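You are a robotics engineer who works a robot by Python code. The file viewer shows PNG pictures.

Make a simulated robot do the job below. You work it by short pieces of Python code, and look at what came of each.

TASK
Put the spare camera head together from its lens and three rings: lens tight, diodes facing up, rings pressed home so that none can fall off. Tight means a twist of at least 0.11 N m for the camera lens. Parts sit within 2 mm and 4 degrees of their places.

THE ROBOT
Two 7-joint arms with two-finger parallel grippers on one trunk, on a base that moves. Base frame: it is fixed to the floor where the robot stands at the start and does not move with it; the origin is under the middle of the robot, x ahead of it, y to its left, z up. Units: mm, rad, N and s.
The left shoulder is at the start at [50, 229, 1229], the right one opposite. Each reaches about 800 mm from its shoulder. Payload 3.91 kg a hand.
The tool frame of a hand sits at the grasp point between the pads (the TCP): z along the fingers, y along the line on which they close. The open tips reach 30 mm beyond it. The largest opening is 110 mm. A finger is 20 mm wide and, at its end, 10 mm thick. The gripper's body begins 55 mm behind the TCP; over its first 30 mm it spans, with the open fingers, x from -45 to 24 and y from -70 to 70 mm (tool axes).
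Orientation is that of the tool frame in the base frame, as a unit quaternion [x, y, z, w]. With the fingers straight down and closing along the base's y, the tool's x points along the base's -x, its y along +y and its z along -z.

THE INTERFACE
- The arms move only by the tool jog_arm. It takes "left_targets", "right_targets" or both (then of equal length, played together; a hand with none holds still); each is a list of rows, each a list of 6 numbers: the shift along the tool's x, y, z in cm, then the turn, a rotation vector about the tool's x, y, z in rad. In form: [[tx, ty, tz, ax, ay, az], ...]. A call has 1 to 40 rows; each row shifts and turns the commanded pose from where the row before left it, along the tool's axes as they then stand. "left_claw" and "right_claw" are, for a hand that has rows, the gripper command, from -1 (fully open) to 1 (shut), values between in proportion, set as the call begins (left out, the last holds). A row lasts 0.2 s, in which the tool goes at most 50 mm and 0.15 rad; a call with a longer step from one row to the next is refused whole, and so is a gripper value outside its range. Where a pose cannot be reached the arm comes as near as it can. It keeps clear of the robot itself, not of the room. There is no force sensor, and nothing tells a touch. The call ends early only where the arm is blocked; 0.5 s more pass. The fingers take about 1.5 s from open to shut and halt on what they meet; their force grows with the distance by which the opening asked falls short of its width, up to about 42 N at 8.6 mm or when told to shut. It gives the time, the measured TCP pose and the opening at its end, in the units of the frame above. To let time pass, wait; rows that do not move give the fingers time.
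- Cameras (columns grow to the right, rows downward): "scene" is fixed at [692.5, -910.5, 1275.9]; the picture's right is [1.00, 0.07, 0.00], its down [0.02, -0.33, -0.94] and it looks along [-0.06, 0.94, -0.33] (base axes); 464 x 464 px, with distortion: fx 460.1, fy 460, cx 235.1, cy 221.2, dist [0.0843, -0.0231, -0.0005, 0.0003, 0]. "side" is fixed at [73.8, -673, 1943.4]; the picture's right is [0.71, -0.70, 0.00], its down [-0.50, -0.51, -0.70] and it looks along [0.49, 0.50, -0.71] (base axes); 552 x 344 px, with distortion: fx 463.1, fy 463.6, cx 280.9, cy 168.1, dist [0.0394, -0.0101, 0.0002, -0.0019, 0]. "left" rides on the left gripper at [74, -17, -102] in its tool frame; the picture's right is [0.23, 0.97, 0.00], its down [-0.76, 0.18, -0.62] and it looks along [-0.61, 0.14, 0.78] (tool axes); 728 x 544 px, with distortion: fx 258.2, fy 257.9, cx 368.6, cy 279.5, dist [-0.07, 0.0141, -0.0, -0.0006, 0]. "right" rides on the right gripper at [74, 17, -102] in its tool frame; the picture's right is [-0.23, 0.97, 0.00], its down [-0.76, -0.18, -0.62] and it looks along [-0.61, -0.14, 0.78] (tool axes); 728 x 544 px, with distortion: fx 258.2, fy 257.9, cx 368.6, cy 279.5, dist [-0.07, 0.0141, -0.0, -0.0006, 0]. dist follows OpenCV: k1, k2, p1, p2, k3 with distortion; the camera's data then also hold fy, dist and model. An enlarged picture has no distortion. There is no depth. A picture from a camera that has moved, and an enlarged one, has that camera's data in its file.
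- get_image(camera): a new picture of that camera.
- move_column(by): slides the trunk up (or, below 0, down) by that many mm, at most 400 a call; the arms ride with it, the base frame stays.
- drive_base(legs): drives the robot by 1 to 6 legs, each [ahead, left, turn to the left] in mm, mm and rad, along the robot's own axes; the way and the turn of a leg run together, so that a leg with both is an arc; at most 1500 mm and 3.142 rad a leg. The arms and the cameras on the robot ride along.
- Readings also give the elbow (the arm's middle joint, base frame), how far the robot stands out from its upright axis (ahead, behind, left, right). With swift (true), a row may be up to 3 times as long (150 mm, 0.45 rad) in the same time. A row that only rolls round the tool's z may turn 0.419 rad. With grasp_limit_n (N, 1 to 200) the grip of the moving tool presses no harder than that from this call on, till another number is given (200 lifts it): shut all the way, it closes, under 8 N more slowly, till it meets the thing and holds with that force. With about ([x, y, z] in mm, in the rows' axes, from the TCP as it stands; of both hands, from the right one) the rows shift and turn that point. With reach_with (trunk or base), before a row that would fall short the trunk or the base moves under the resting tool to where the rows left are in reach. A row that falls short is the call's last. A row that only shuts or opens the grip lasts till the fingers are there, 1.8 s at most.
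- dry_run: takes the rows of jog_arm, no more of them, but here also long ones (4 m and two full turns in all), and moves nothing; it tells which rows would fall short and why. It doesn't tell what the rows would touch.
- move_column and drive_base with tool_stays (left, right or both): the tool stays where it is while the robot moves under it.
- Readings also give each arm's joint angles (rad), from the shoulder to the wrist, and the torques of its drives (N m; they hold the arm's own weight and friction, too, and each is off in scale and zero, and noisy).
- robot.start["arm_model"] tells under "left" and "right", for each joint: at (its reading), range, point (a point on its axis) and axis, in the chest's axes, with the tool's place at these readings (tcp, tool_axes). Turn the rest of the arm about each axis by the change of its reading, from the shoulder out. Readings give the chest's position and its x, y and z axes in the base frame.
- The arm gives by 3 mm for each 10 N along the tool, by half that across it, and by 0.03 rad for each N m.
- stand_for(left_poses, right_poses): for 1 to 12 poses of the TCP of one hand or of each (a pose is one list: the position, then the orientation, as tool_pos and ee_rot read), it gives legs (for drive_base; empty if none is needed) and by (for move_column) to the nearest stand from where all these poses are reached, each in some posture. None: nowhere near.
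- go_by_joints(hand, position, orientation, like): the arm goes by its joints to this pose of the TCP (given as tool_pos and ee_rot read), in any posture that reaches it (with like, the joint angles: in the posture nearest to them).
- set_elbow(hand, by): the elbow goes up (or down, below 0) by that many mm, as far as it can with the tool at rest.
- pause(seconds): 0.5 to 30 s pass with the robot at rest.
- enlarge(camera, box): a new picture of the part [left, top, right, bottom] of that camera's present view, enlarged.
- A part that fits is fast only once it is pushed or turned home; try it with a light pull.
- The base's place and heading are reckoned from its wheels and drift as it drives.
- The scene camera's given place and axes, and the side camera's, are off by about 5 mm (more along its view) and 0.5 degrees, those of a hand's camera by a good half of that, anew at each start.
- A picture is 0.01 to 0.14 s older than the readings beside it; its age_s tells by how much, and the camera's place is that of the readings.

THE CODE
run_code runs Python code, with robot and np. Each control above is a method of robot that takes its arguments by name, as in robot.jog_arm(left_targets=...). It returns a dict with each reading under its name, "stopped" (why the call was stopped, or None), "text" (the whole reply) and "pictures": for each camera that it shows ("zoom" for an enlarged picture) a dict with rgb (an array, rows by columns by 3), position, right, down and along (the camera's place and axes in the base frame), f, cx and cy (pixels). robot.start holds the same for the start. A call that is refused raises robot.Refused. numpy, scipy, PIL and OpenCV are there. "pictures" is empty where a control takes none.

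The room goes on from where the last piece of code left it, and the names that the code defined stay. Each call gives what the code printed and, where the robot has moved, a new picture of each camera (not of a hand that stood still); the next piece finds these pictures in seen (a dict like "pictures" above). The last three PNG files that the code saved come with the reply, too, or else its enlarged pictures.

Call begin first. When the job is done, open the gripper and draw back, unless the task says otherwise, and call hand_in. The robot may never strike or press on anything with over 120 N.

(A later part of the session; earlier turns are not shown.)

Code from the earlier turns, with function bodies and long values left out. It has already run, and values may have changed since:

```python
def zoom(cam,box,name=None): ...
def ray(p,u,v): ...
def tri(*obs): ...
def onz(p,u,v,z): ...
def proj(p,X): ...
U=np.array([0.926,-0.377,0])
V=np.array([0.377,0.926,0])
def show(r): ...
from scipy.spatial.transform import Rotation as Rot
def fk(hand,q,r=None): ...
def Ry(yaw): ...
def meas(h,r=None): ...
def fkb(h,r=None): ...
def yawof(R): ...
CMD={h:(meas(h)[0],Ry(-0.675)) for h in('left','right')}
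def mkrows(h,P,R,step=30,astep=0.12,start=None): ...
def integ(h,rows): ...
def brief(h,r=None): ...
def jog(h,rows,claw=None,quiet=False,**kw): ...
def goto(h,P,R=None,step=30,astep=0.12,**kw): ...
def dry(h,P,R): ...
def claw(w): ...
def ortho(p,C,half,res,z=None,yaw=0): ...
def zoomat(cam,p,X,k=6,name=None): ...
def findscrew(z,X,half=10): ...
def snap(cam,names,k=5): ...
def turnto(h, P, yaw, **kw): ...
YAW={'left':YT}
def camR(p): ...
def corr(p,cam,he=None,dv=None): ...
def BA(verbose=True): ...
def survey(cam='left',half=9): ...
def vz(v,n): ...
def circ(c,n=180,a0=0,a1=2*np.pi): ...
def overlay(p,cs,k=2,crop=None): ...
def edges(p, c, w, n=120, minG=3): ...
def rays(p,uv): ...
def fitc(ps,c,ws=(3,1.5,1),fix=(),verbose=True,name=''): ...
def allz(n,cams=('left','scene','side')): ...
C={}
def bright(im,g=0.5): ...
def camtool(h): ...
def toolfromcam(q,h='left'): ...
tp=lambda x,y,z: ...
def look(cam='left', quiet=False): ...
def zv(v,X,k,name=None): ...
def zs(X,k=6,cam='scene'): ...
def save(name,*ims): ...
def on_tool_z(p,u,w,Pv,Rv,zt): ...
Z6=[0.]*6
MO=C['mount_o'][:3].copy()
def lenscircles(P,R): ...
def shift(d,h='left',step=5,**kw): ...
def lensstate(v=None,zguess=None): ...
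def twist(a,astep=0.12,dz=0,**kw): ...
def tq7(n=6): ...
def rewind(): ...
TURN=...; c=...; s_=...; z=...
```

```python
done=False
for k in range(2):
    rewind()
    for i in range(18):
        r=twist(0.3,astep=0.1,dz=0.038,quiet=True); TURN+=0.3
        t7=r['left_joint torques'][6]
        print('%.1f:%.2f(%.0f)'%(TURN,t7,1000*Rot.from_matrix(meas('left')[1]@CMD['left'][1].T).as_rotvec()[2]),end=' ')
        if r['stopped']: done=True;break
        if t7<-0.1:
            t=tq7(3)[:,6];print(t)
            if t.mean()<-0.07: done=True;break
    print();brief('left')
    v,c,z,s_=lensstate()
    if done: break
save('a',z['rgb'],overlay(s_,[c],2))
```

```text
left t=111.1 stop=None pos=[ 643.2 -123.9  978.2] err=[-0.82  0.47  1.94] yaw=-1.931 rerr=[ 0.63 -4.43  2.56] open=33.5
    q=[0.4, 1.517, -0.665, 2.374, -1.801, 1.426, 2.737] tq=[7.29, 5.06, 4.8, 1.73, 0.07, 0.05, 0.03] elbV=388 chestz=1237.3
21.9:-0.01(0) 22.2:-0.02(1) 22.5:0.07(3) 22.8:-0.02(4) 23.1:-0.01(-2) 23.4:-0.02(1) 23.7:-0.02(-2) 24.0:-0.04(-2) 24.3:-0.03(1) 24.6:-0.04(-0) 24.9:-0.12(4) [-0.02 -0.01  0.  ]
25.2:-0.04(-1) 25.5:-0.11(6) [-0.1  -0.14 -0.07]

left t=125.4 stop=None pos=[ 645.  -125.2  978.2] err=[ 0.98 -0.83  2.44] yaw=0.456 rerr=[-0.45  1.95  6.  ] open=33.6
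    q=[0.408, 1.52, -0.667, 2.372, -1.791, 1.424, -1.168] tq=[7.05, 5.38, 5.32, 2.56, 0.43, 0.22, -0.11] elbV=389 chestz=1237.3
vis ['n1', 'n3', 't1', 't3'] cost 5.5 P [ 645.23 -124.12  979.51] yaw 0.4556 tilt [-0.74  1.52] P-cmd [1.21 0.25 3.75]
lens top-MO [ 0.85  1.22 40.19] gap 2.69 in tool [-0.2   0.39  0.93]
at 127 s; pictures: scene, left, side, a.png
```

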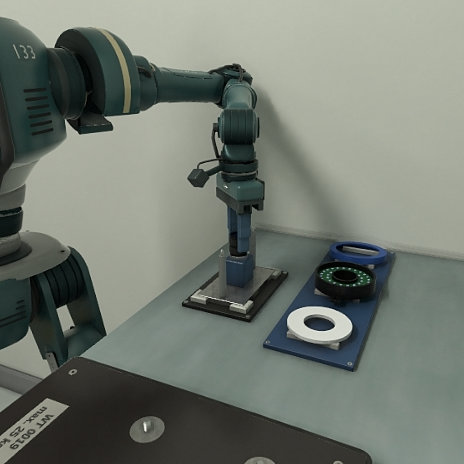

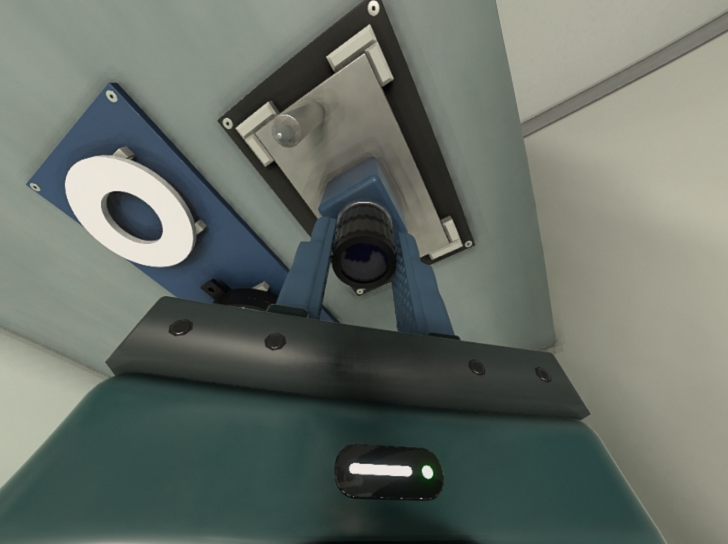

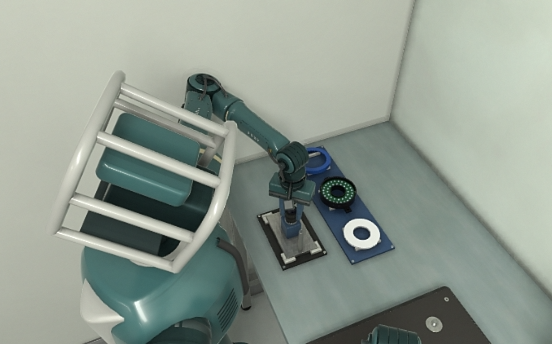

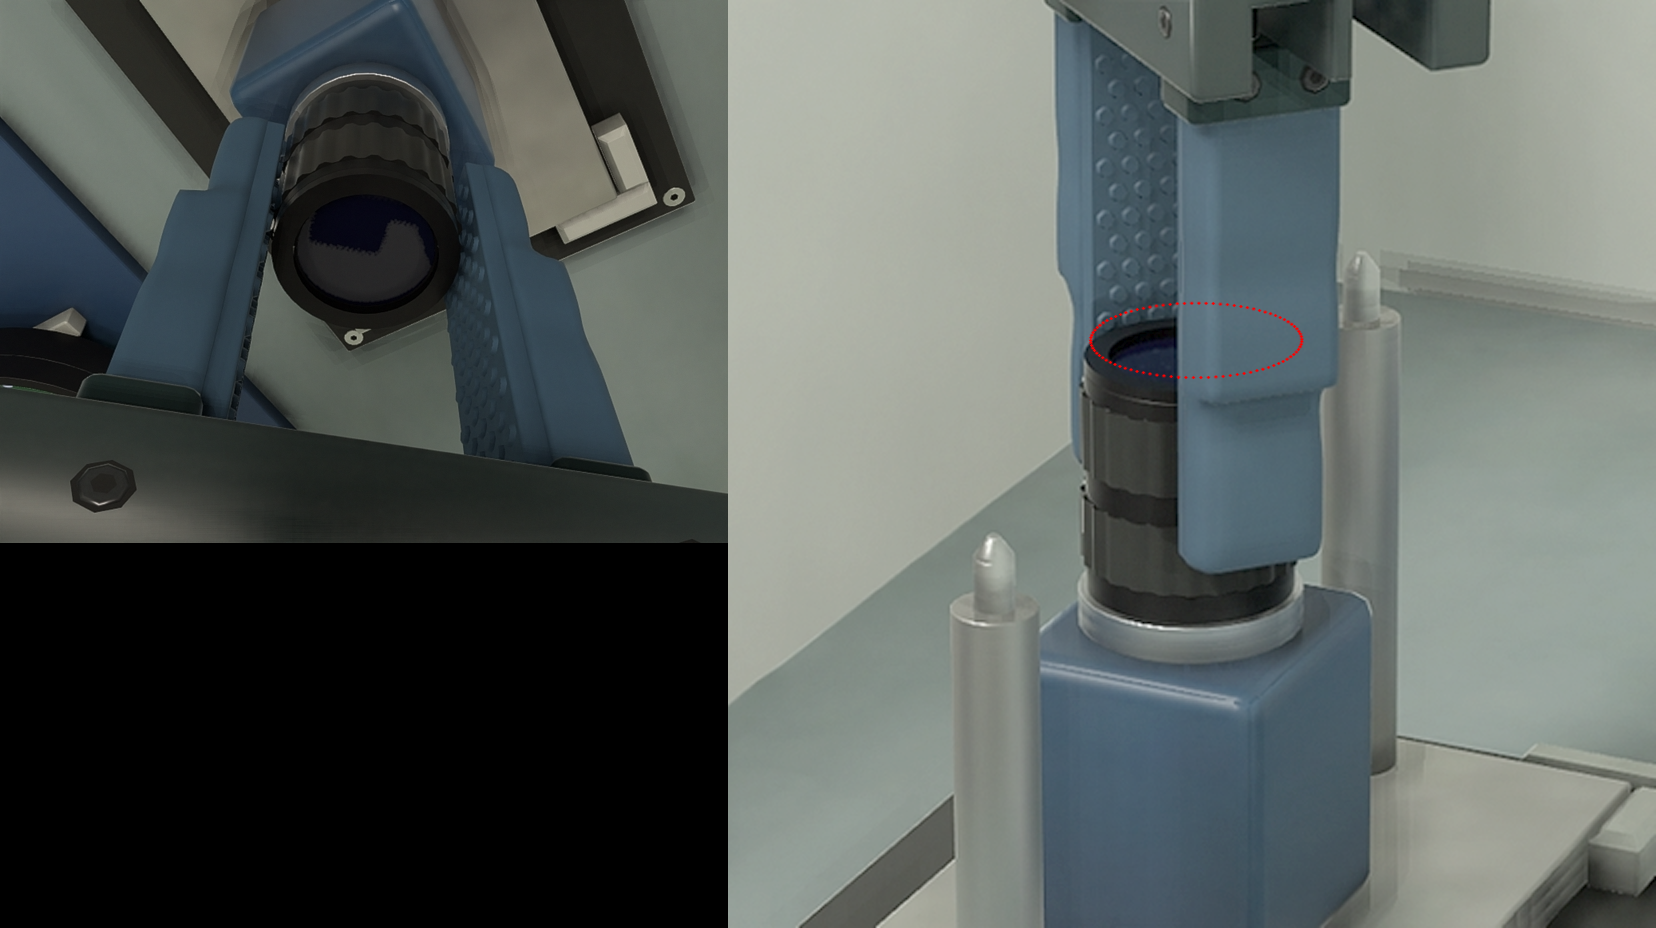

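```python
def ribs():
    v=look(quiet=True); z=zv(v,v['P']+v['R']@np.array([16,0,14]),6); return v,z
ims=[]
v,z=ribs();ims.append(bright(z['rgb'])[100:450,150:600])
for i in range(8):
    r=twist(0.05,astep=0.025,quiet=True); TURN+=0.05
    t=np.r_[r['left_joint torques'][6],tq7(5)[:,6]]
    print('%.2f'%TURN,t,'mean %.3f'%t.mean(),'yawerr %.1f'%(1000*Rot.from_matrix(meas('left')[1]@CMD['left'][1].T).as_rotvec()[2]),r['left_opening'])
    if i%2==1 or t.mean()<-0.24: v,z=ribs();ims.append(bright(z['rgb'])[100:450,150:600])
    if t.mean()<-0.24: break
save('a',*ims)
```

```text
25.55 [-0.09 -0.09 -0.16 -0.08 -0.11 -0.08] mean -0.102 yawerr 8.9 33.7
25.60 [-0.12 -0.1  -0.05 -0.07 -0.1  -0.08] mean -0.087 yawerr 7.9 33.5
25.65 [-0.06 -0.04 -0.05 -0.08 -0.06 -0.04] mean -0.055 yawerr 3.3 33.4
25.70 [-0.1  -0.07 -0.03 -0.07 -0.01 -0.03] mean -0.052 yawerr 4.7 33.2
25.75 [-0.1  -0.15 -0.11 -0.1  -0.12 -0.14] mean -0.120 yawerr 6.3 33.2
25.80 [-0.2  -0.16 -0.18 -0.1  -0.11 -0.09] mean -0.140 yawerr 12.1 33.1
25.85 [-0.19 -0.17 -0.14 -0.13 -0.14 -0.15] mean -0.153 yawerr 10.1 33.6
25.90 [-0.2  -0.13 -0.16 -0.14 -0.09 -0.11] mean -0.138 yawerr 12.0 33.7
at 153 s; pictures: scene, left, side
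```

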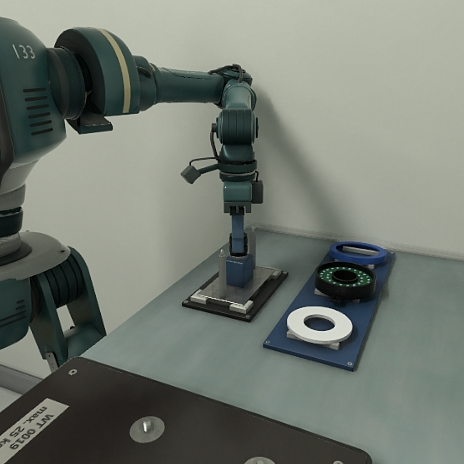

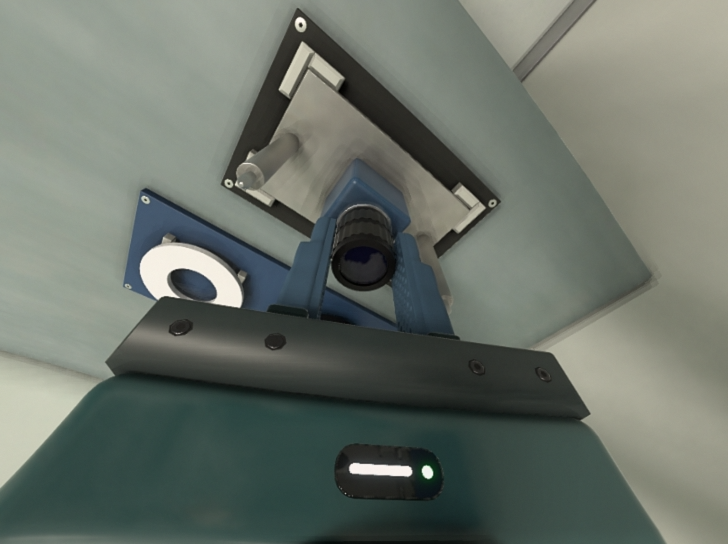

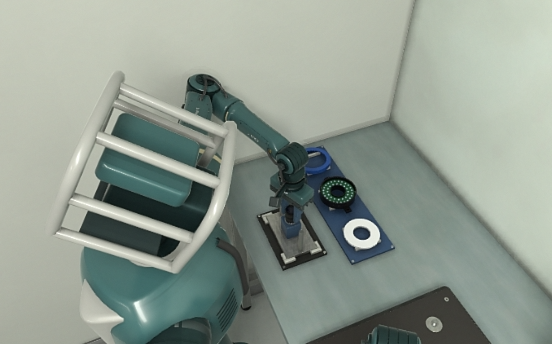

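View /workdir/runs/start0/a.png

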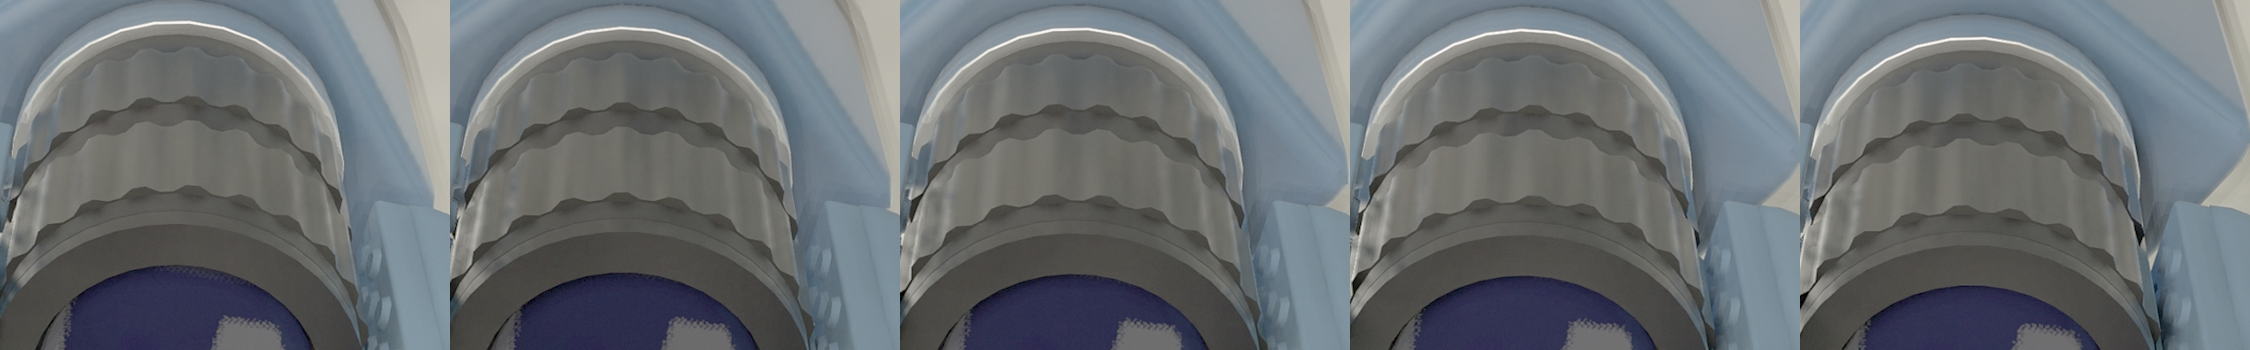

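```python
jog('left',[Z6],claw=claw(50),quiet=True)
twist(YAW['left']-1.7,astep=0.3)
v=look()
def lensfit(v,c0):
    z=zv(v,c0[:3],4);s_=zs(MO+[0,0,20],6)
    c=fitc([z,s_],c0,ws=(1.2,0.6),fix=(3,),verbose=False);print('lens top-MO',c[:3]-MO,'in tool',v['R'].T@(c[:3]-v['P']));return c,z,s_
c,z,s_=lensfit(v,[MO[0],MO[1]+0.5,MO[2]+38.2,16.15])
base=tq7(8)[:,6];print('free torque',base,base.mean())
save('a',overlay(z,[c],1),overlay(s_,[c],2))
```

```text
left t=155.4 stop=None pos=[ 644.9 -124.5  978.7] err=[ 0.88 -0.13  2.94] yaw=1.702 rerr=[3.96 4.51 2.43] open=50.5
    q=[0.38, 1.51, -0.639, 2.368, -1.792, 1.435, 0.08] tq=[6.56, 5.35, 4.89, 1.5, -0.13, -0.06, 0.03] elbV=388 chestz=1235.5
vis ['n2', 't2', 'n4'] cost 1.1 P [ 644.47 -124.28  978.92] yaw 1.7035 tilt [0.43 3.63] P-cmd [0.45 0.09 3.16]
lens top-MO [ 0.03  0.29 38.09] in tool [0.33 0.09 2.43]
free torque [-0.03  0.05  0.04  0.05  0.07  0.04  0.06  0.03] 0.03875
at 159 s; pictures: scene, left, side, a.png
```

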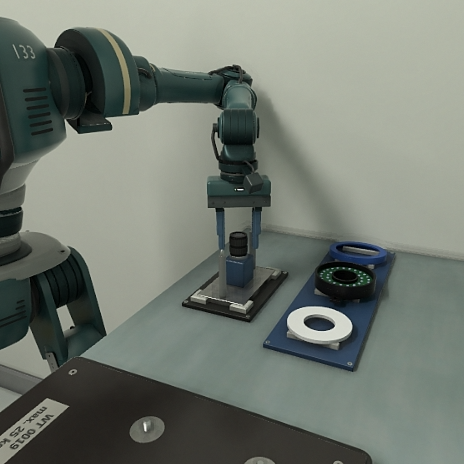

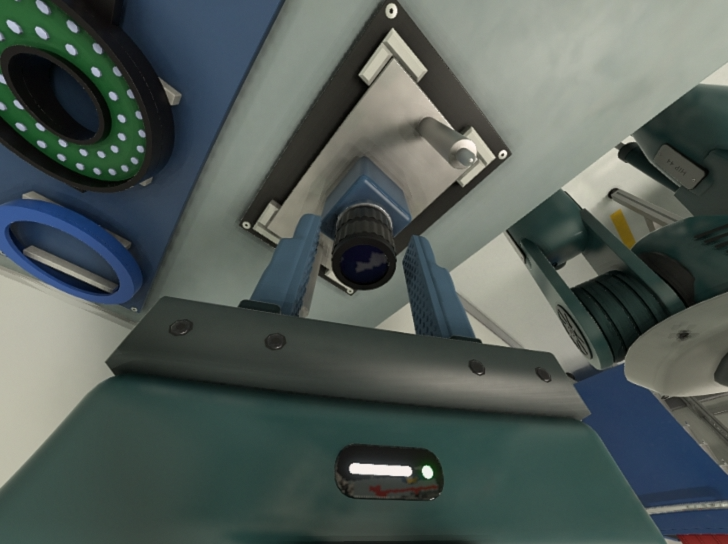

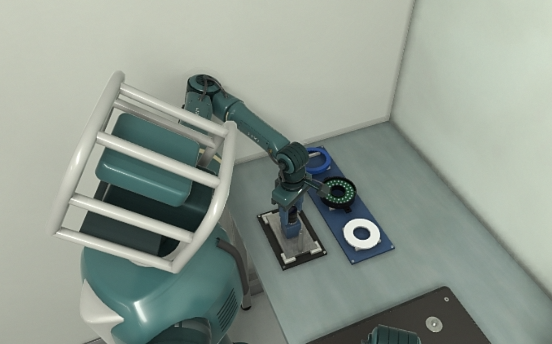

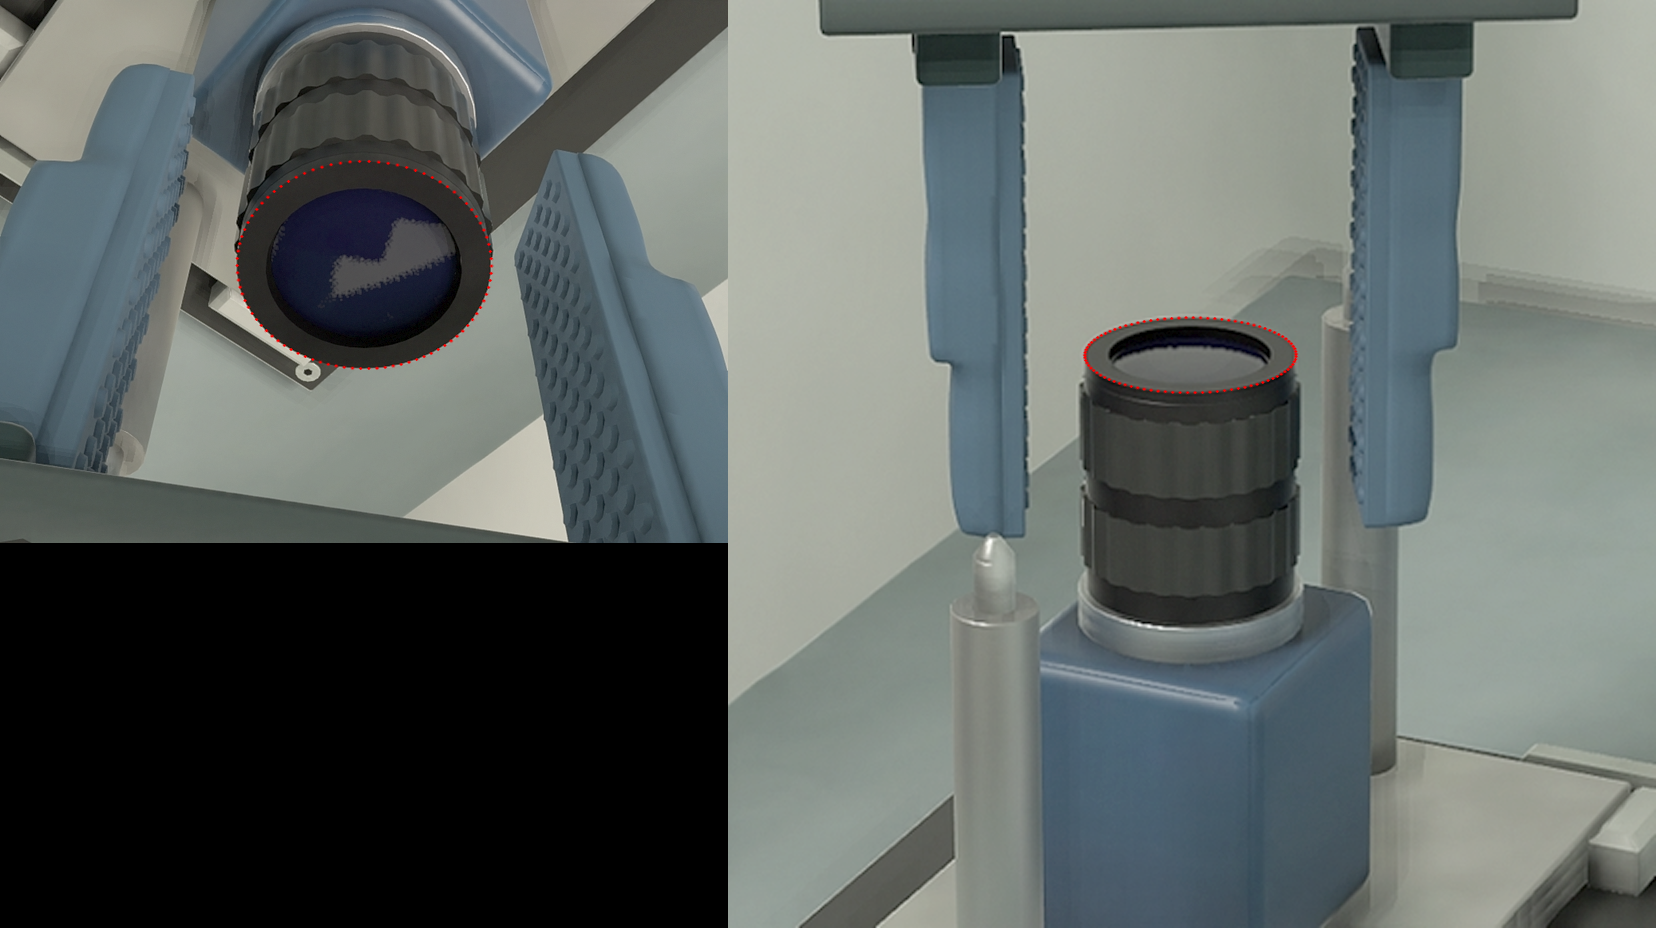

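```python
shift([0,-0.3,-2],quiet=True)
jog('left',[Z6],claw=1,grasp_limit_n=26)
ims=[]
v,z=ribs();ims.append(bright(z['rgb'])[100:450,150:600])
for i in range(12):
    r=twist(0.03,astep=0.015,quiet=True)
    t=np.r_[r['left_joint torques'][6],tq7(5)[:,6]]
    print(i,t,'mean %.3f'%t.mean(),'yawerr %.1f'%(1000*Rot.from_matrix(meas('left')[1]@CMD['left'][1].T).as_rotvec()[2]),r['left_opening'])
    if t.mean()<-0.25: break
v,z=ribs();ims.append(bright(z['rgb'])[100:450,150:600])
save('a',*ims)
```

```text
left t=161.1 stop=None pos=[ 644.  -125.1  976.1] err=[-0.02 -0.43  2.34] yaw=1.698 rerr=[ 2.64  3.   -1.9 ] open=32.9
    q=[0.377, 1.508, -0.642, 2.367, -1.799, 1.431, 0.075] tq=[6.93, 5.4, 4.77, 1.79, 0.03, -0.03, 0.03] elbV=387 chestz=1235.5
0 [-0.32 -0.32 -0.34 -0.29 -0.31 -0.3 ] mean -0.313 yawerr 16.8 33.2
at 164 s; pictures: scene, left, side, a.png
```

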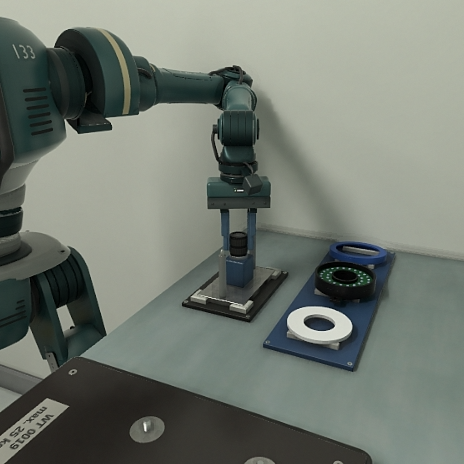

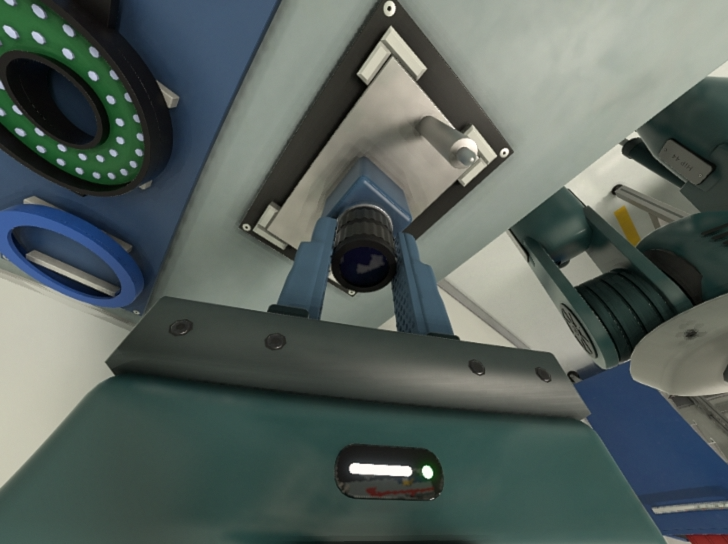

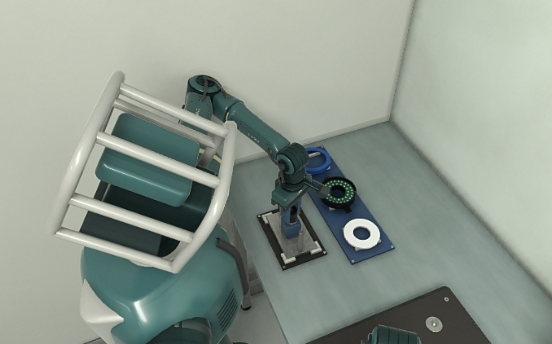

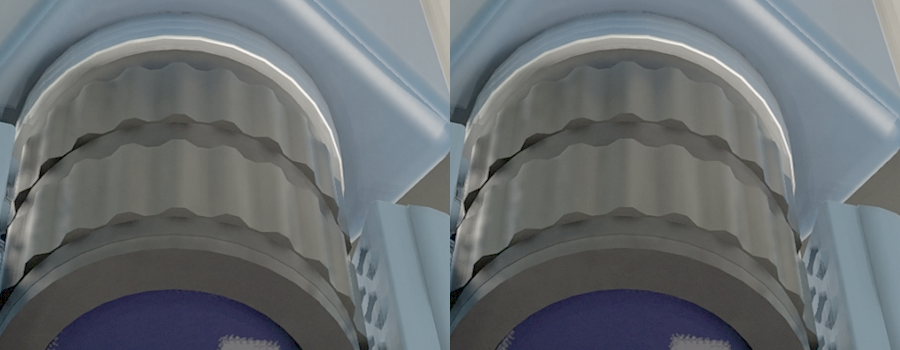

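```python
jog('left',[Z6],claw=claw(58),quiet=True)
r=shift([0,0,60],step=15)
v=look()
CMD['left']=(CMD['left'][0]+np.array([0.4,-0.1,2.8]),CMD['left'][1])
PV=[]
for P,y in [([690,-140,1040],0.0),([690,-140,1040],2.9)]:
    turnto('left',P,y,astep=0.15); v=look(); PV.append((v,zv(v,C['postA'][:3],6),zv(v,C['postB'][:3],6),zv(v,MO+[0,0,38],5)))
sA,sB=zs(C['postA'][:3],7),zs(C['postB'][:3],7)
pA=fitc([p[1] for p in PV]+[sA],C['postA'],ws=(1.2,0.6),name='A');pB=fitc([p[2] for p in PV]+[sB],C['postB'],ws=(1.2,0.6),name='B')
ln=fitc([p[3] for p in PV]+[zs(MO+[0,0,30],7)],[MO[0],MO[1]+0.3,MO[2]+38.1,16.15],ws=(1.2,0.6),name='lens')
d=pB-pA;print(np.hypot(*d[:2]),np.arctan2(d[1],d[0])-np.pi/2,(pA+pB)/2)
save('a',overlay(PV[0][1],[pA],1),overlay(PV[0][2],[pB],1))
save('b',overlay(PV[1][1],[pA],1),overlay(PV[1][2],[pB],1))
```

```text
left t=166.3 stop=None pos=[ 644.  -125.9 1036.7] err=[-0.02 -1.23  2.94] yaw=1.673 rerr=[-2.83 -0.14  2.69] open=57.9
    q=[0.459, 1.555, -0.473, 2.405, -1.59, 1.573, 0.047] tq=[7.09, 4.96, 4.99, -0.23, -0.08, 0.08, 0.0] elbV=389 chestz=1232.2
vis ['n1', 'n2', 'n3', 't2', 'n4', 't4'] cost 12.8 P [ 643.13 -124.53 1037.18] yaw 1.6726 tilt [-1.23 -1.38] P-cmd [-0.88  0.14  3.42]
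left t=169.3 stop=None pos=[ 691.  -139.8 1038.8] err=[ 1.   0.2 -1.2] yaw=-0.002 rerr=[ 4. -0. -2.] open=57.9
    q=[0.552, 1.374, -0.478, 2.227, -1.656, 1.74, -1.723] tq=[9.73, 5.03, 5.28, 0.42, 0.08, 0.09, 0.04] elbV=376 chestz=1232.2
vis ['n1', 'n2', 'n3', 't1', 't2', 't3'] cost 7.5 P [ 690.29 -139.82 1040.37] yaw -0.0001 tilt [ 3.04 -1.48] P-cmd [0.29 0.18 0.37]
left t=173.6 stop=None pos=[ 691.5 -139.8 1039.2] err=[ 1.5  0.2 -0.8] yaw=2.905 rerr=[2.23 1.74 5.04] open=57.9
    q=[0.515, 1.361, -0.431, 2.224, -1.658, 1.756, 1.18] tq=[8.56, 4.88, 5.79, 0.65, -0.05, -0.01, 0.03] elbV=373 chestz=1232.2
vis ['n1', 'n2', 't1'] cost 2.0 P [ 689.69 -139.97 1040.68] yaw 2.9053 tilt [-0.7  0.1] P-cmd [-0.31  0.03  0.68]
A [ 620.11 -186.11  960.26    6.37] n 331 med 0.14
B [668.82 -63.24 960.21   6.39] n 344 med 0.13
lens [ 644.4  -124.65  976.52   16.15] n 357 med 0.09
132.17347354301702 -0.37743026394009993 [ 644.46 -124.68  960.23    6.38]
at 174 s; pictures: scene, left, side, a.png, b.png
```

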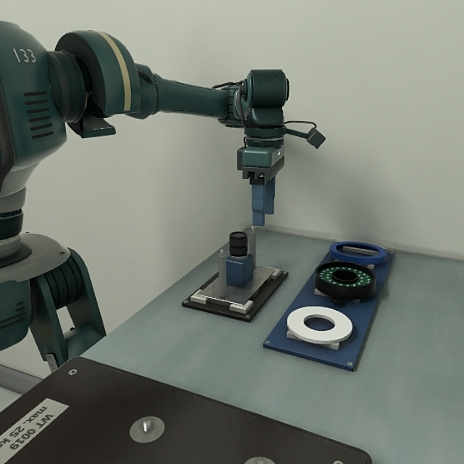

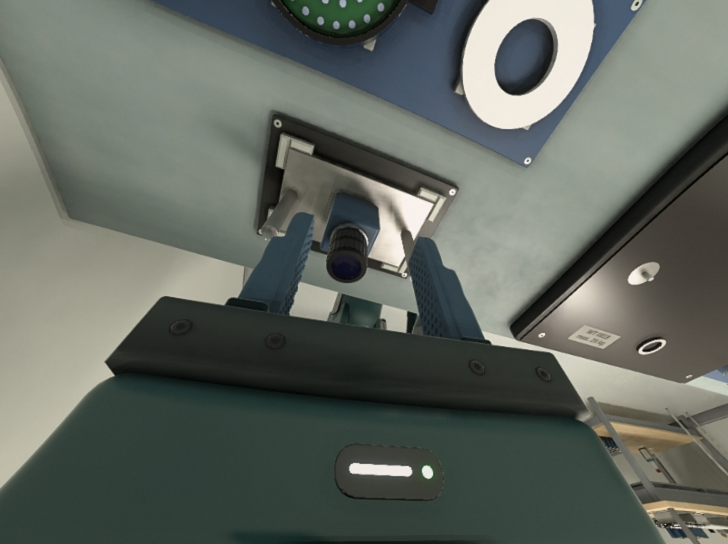

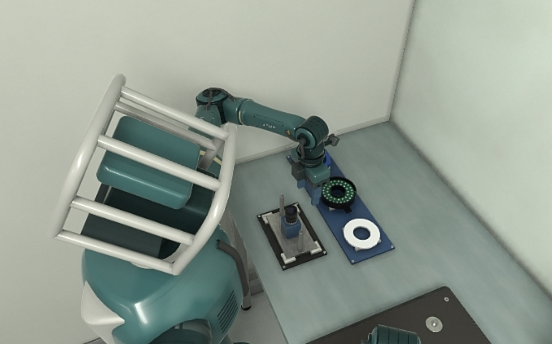

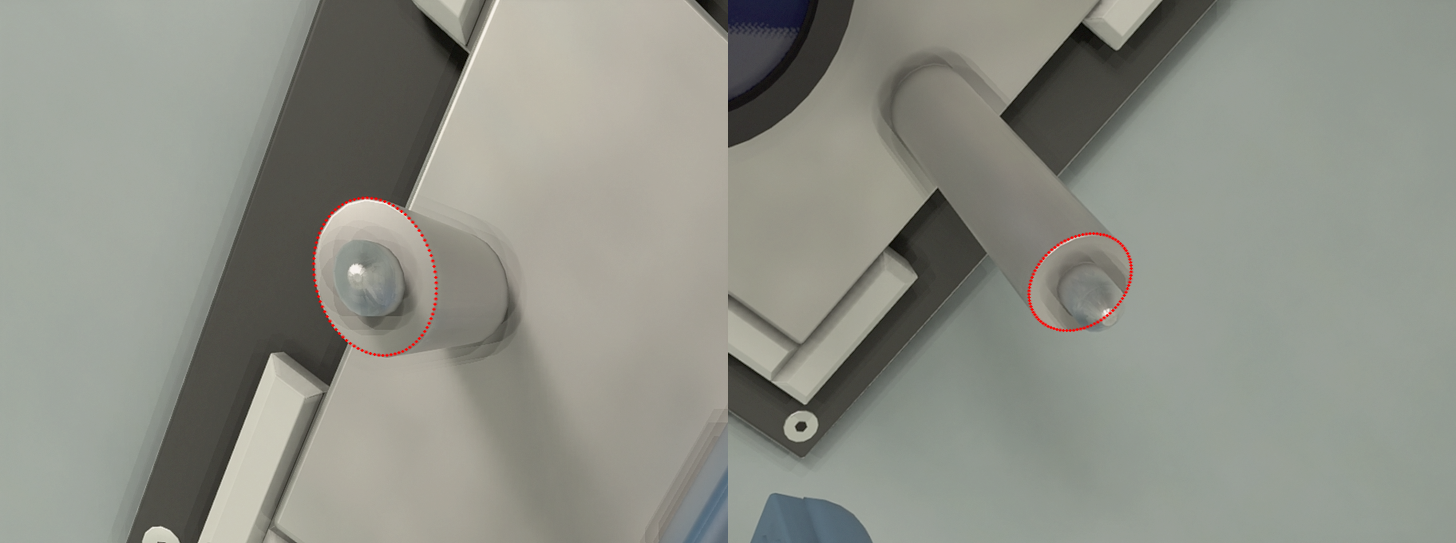

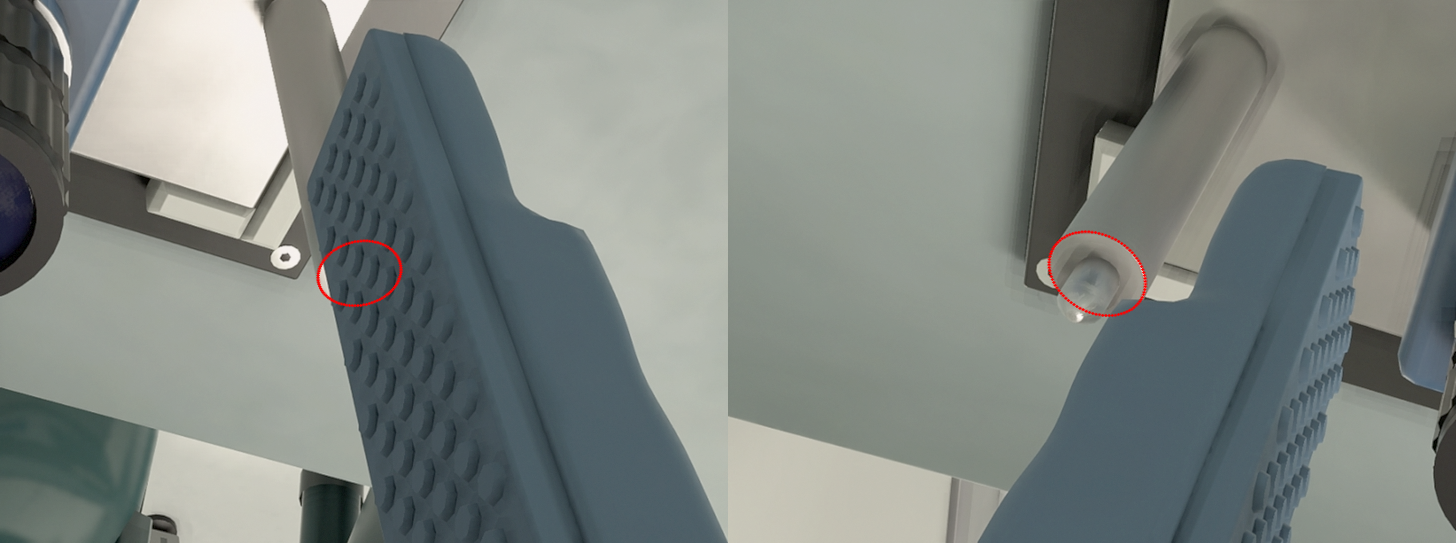

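```python
CEN=np.array([644.43,-124.67,960.25]);PINYAW=-0.3774
dv_=0.45*U+0.89*V;dv_/=np.linalg.norm(dv_);pit=np.radians(18)
zt=np.cos(pit)*dv_+np.array([0,0,-np.sin(pit)]);xt=-np.sin(pit)*dv_+np.array([0,0,-np.cos(pit)]);Rr=np.array([xt,np.cross(zt,xt),zt]).T
camP=np.array([CEN[0],CEN[1],953])-300*dv_
Pr=camP-Rr@np.array([74,17,-102]);print(Pr,camP,Rot.from_matrix(Rr).as_quat())
CMD['right']=meas('right');print(CMD['right'][0])
dry('right',Pr+[0,0,80],Rr)
rows=mkrows('right',Pr+[0,0,80],Rr,50,0.15)+mkrows('right',Pr,Rr,50,0.15,start=(Pr+[0,0,80],Rr))
print(robot.dry_run(right_targets=rows)['text'])
```

```text
[ 519.7  -255.73  991.86] [ 418.1  -321.59  953.  ] [-0.28  0.76  0.21  0.55]
[ 359.6 -593.3 1147.6]
right hand would fall short: row 7 (row 7: joint 4 at its end (1 is at the shoulder); short by 19.0 mm and 0.087 rad; another posture of the arm reaches the last pose; with reach_with the robot looks for a place from which the rows are in reach)
right hand would fall short: row 7 (row 7: joint 4 at its end (1 is at the shoulder); short by 19.0 mm and 0.087 rad; another posture of the arm reaches the last pose; with reach_with the robot looks for a place from which the rows are in reach)
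at 174 s; pictures: scene, side
```

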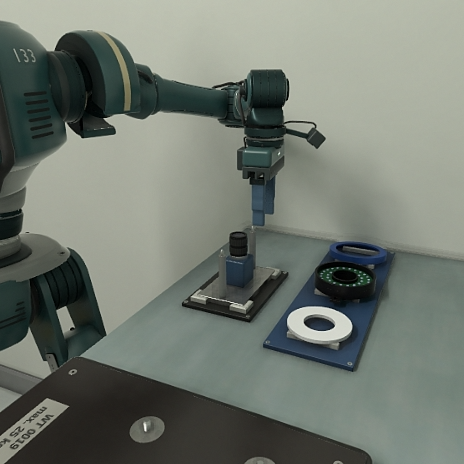

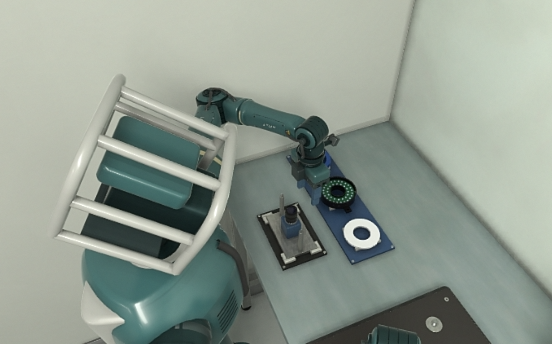

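```python
def path(h,wps,step=40,astep=0.14):
    rows=[];st=CMD[h]
    for P,R in wps:
        rows+=mkrows(h,P,R,step,astep,start=st);st=(np.array(P,float),R)
    return rows
R0=CMD['right'][1];Rh=R0@Rot.from_rotvec(0.5*Rot.from_matrix(R0.T@Rr).as_rotvec()).as_matrix()
wps=[([510,-480,1090],Rh),(Pr+[20,-40,70],Rr),(Pr,Rr)]
rows=path('right',wps);print(len(rows))
d=robot.dry_run(right_targets=rows);print(d['text'])
if 'every row' in d['text']:
    r=jog('right',path('right',wps[:2]));print(r['right_elbow'])
```

```text
17
every row is in reach
right t=176.8 stop=None pos=[ 538.2 -295.4 1061.7] err=[-1.5   0.33 -0.16] yaw=0.719 rerr=[ 1.04 -4.34  1.17] open=109.9
    q=[0.935, 0.44, -1.4, 2.204, -2.555, 0.595, -2.686] tq=[6.71, -1.0, 4.63, 4.48, -0.06, -0.86, 0.2] elbV=-514 chestz=1229.2
[224.4, -646.8, 1059.9]
at 177 s; pictures: scene, right, side
```

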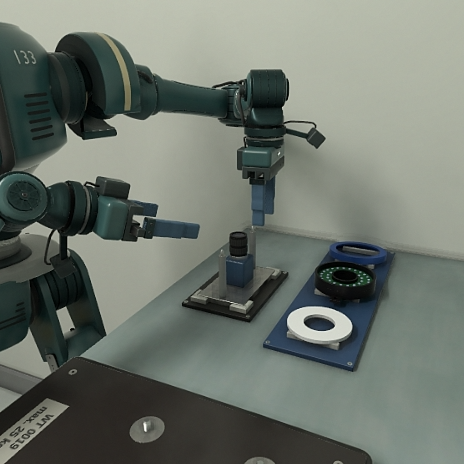

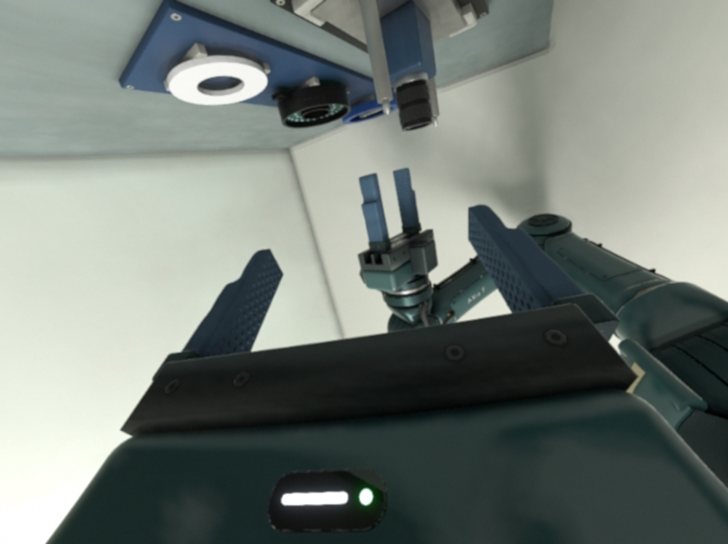

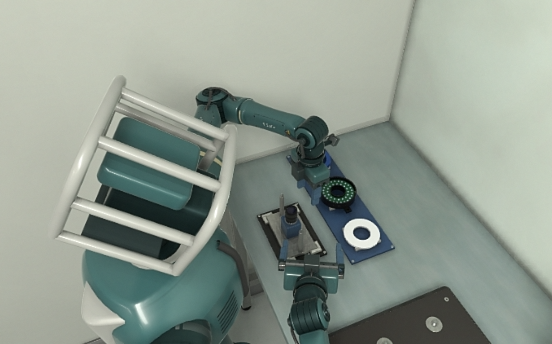

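```python
r=goto('right',Pr,Rr,step=15)
vr=look('right')
def zr(X,k=6):
    z=corr(zoomat('right',vr['q'],X,k),'right',None,vr['dv']);return z
def up(im): return im[::-1,::-1]
z=zr(MO+[0,0,10])
save('a',up(overlay(z,[C['mount_o'],pA,pB,ln],2)))
```

```text
right t=178.5 stop=None pos=[ 518.8 -255.2  992.7] err=[-0.9   0.53  0.84] yaw=0.719 rerr=[ 2.55 -3.77  2.27] open=109.9
    q=[0.696, 0.382, -1.466, 2.14, -2.815, 0.56, -2.705] tq=[5.46, -2.78, 3.95, 5.8, -0.09, -0.78, 0.21] elbV=-489 chestz=1229.2
right [] cost 0.0 [0. 0. 0.] [0. 0. 0.]
at 178 s; pictures: scene, right, side, a.png
```

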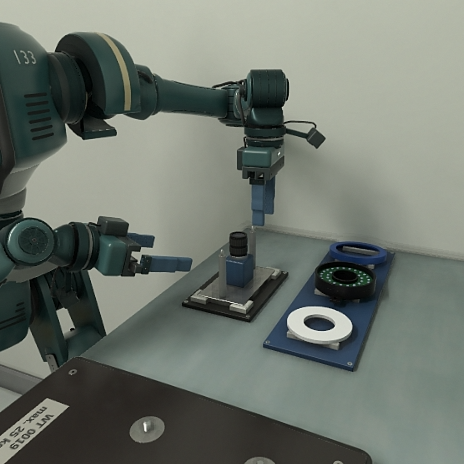

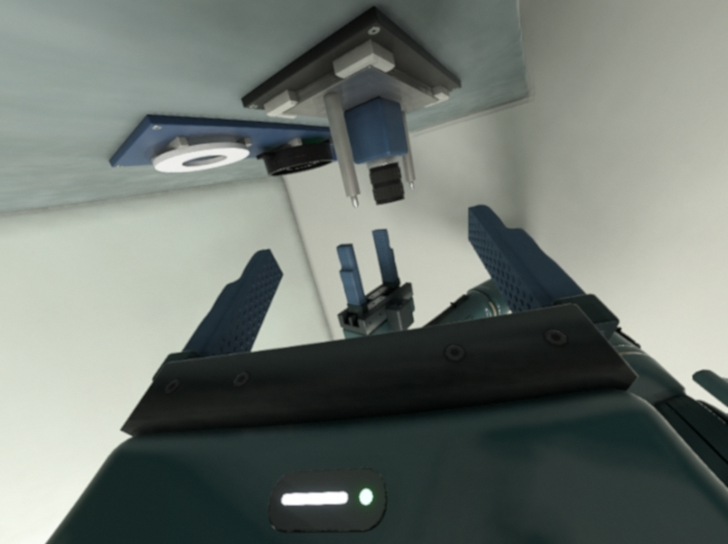

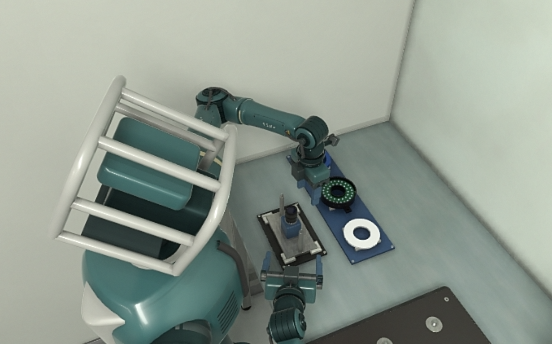

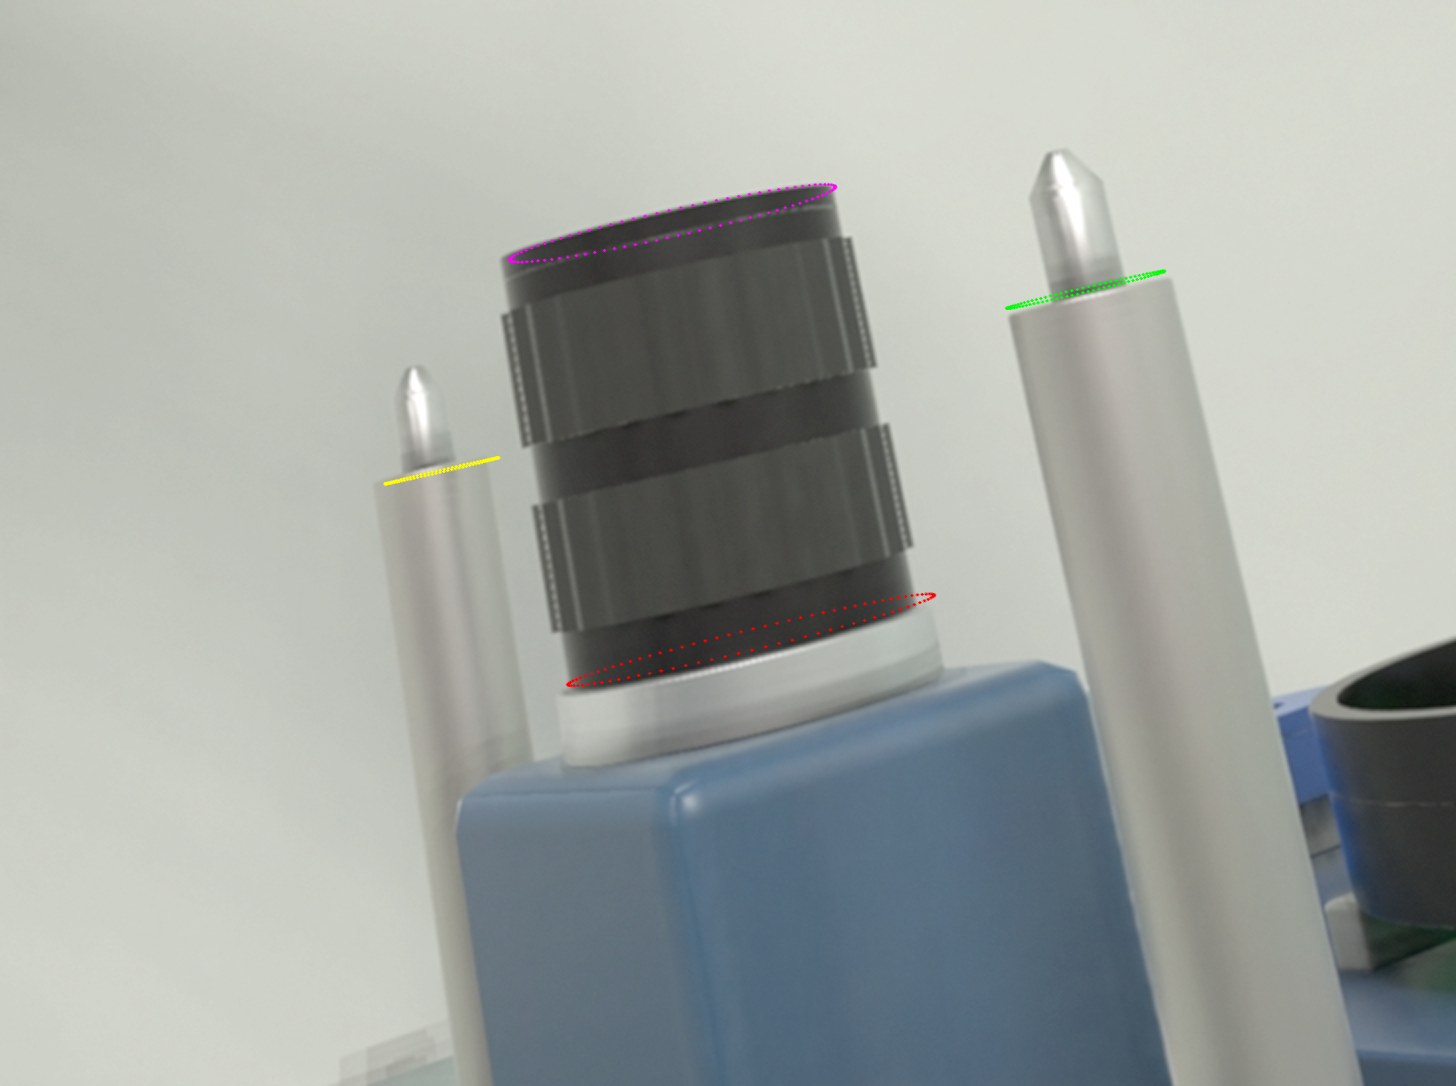

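```python
LED=np.array([842.15,-126.56,900.35]);YL=-0.3757+np.pi
r=turnto('left',[LED[0],LED[1],1030],YL,claw=claw(60))
r=goto('left',[LED[0],LED[1],940],step=20)
v=look()
z=zv(v,LED,1.6)
c1=fitc([z],C['tube_i'],ws=(1,0.6),fix=(2,),name='tube i');c2=fitc([z],C['led_o'],ws=(1,0.6),fix=(2,),name='led o')
e=LED[:2]-v['P'][:2]
save('a',overlay(z,[c1,c2,C['earA'],C['earB']],2))
```

```text
left t=180.2 stop=None pos=[ 841.5 -127.1 1029.9] err=[-0.65 -0.54 -0.1 ] yaw=2.767 rerr=[-1.59  2.34  1.32] open=60.0
    q=[0.777, 1.152, -0.548, 1.613, -1.862, 1.847, 0.564] tq=[12.68, 5.06, 6.49, 2.45, -0.11, -0.14, 0.05] elbV=338 chestz=1229.2
left t=181.7 stop=None pos=[ 841.  -127.7  938.7] err=[-1.15 -1.14 -1.3 ] yaw=2.770 rerr=[-1.96  0.37  3.65] open=60.0
    q=[0.613, 1.124, -0.604, 1.562, -1.932, 1.621, 0.541] tq=[12.23, 5.72, 6.27, 2.7, -0.07, -0.15, 0.02] elbV=333 chestz=1229.2
vis ['t1', 't2', 't3'] cost 2.2 P [ 841.22 -126.7   939.8 ] yaw 2.7675 tilt [-3.12 -0.62] P-cmd [-0.93 -0.14 -0.2 ]
tube i [ 842.42 -126.5   900.49   20.92] n 119 med 0.06
led o [ 842.53 -126.47  904.43   54.71] n 107 med 0.1
at 182 s; pictures: scene, left, side, a.png
```

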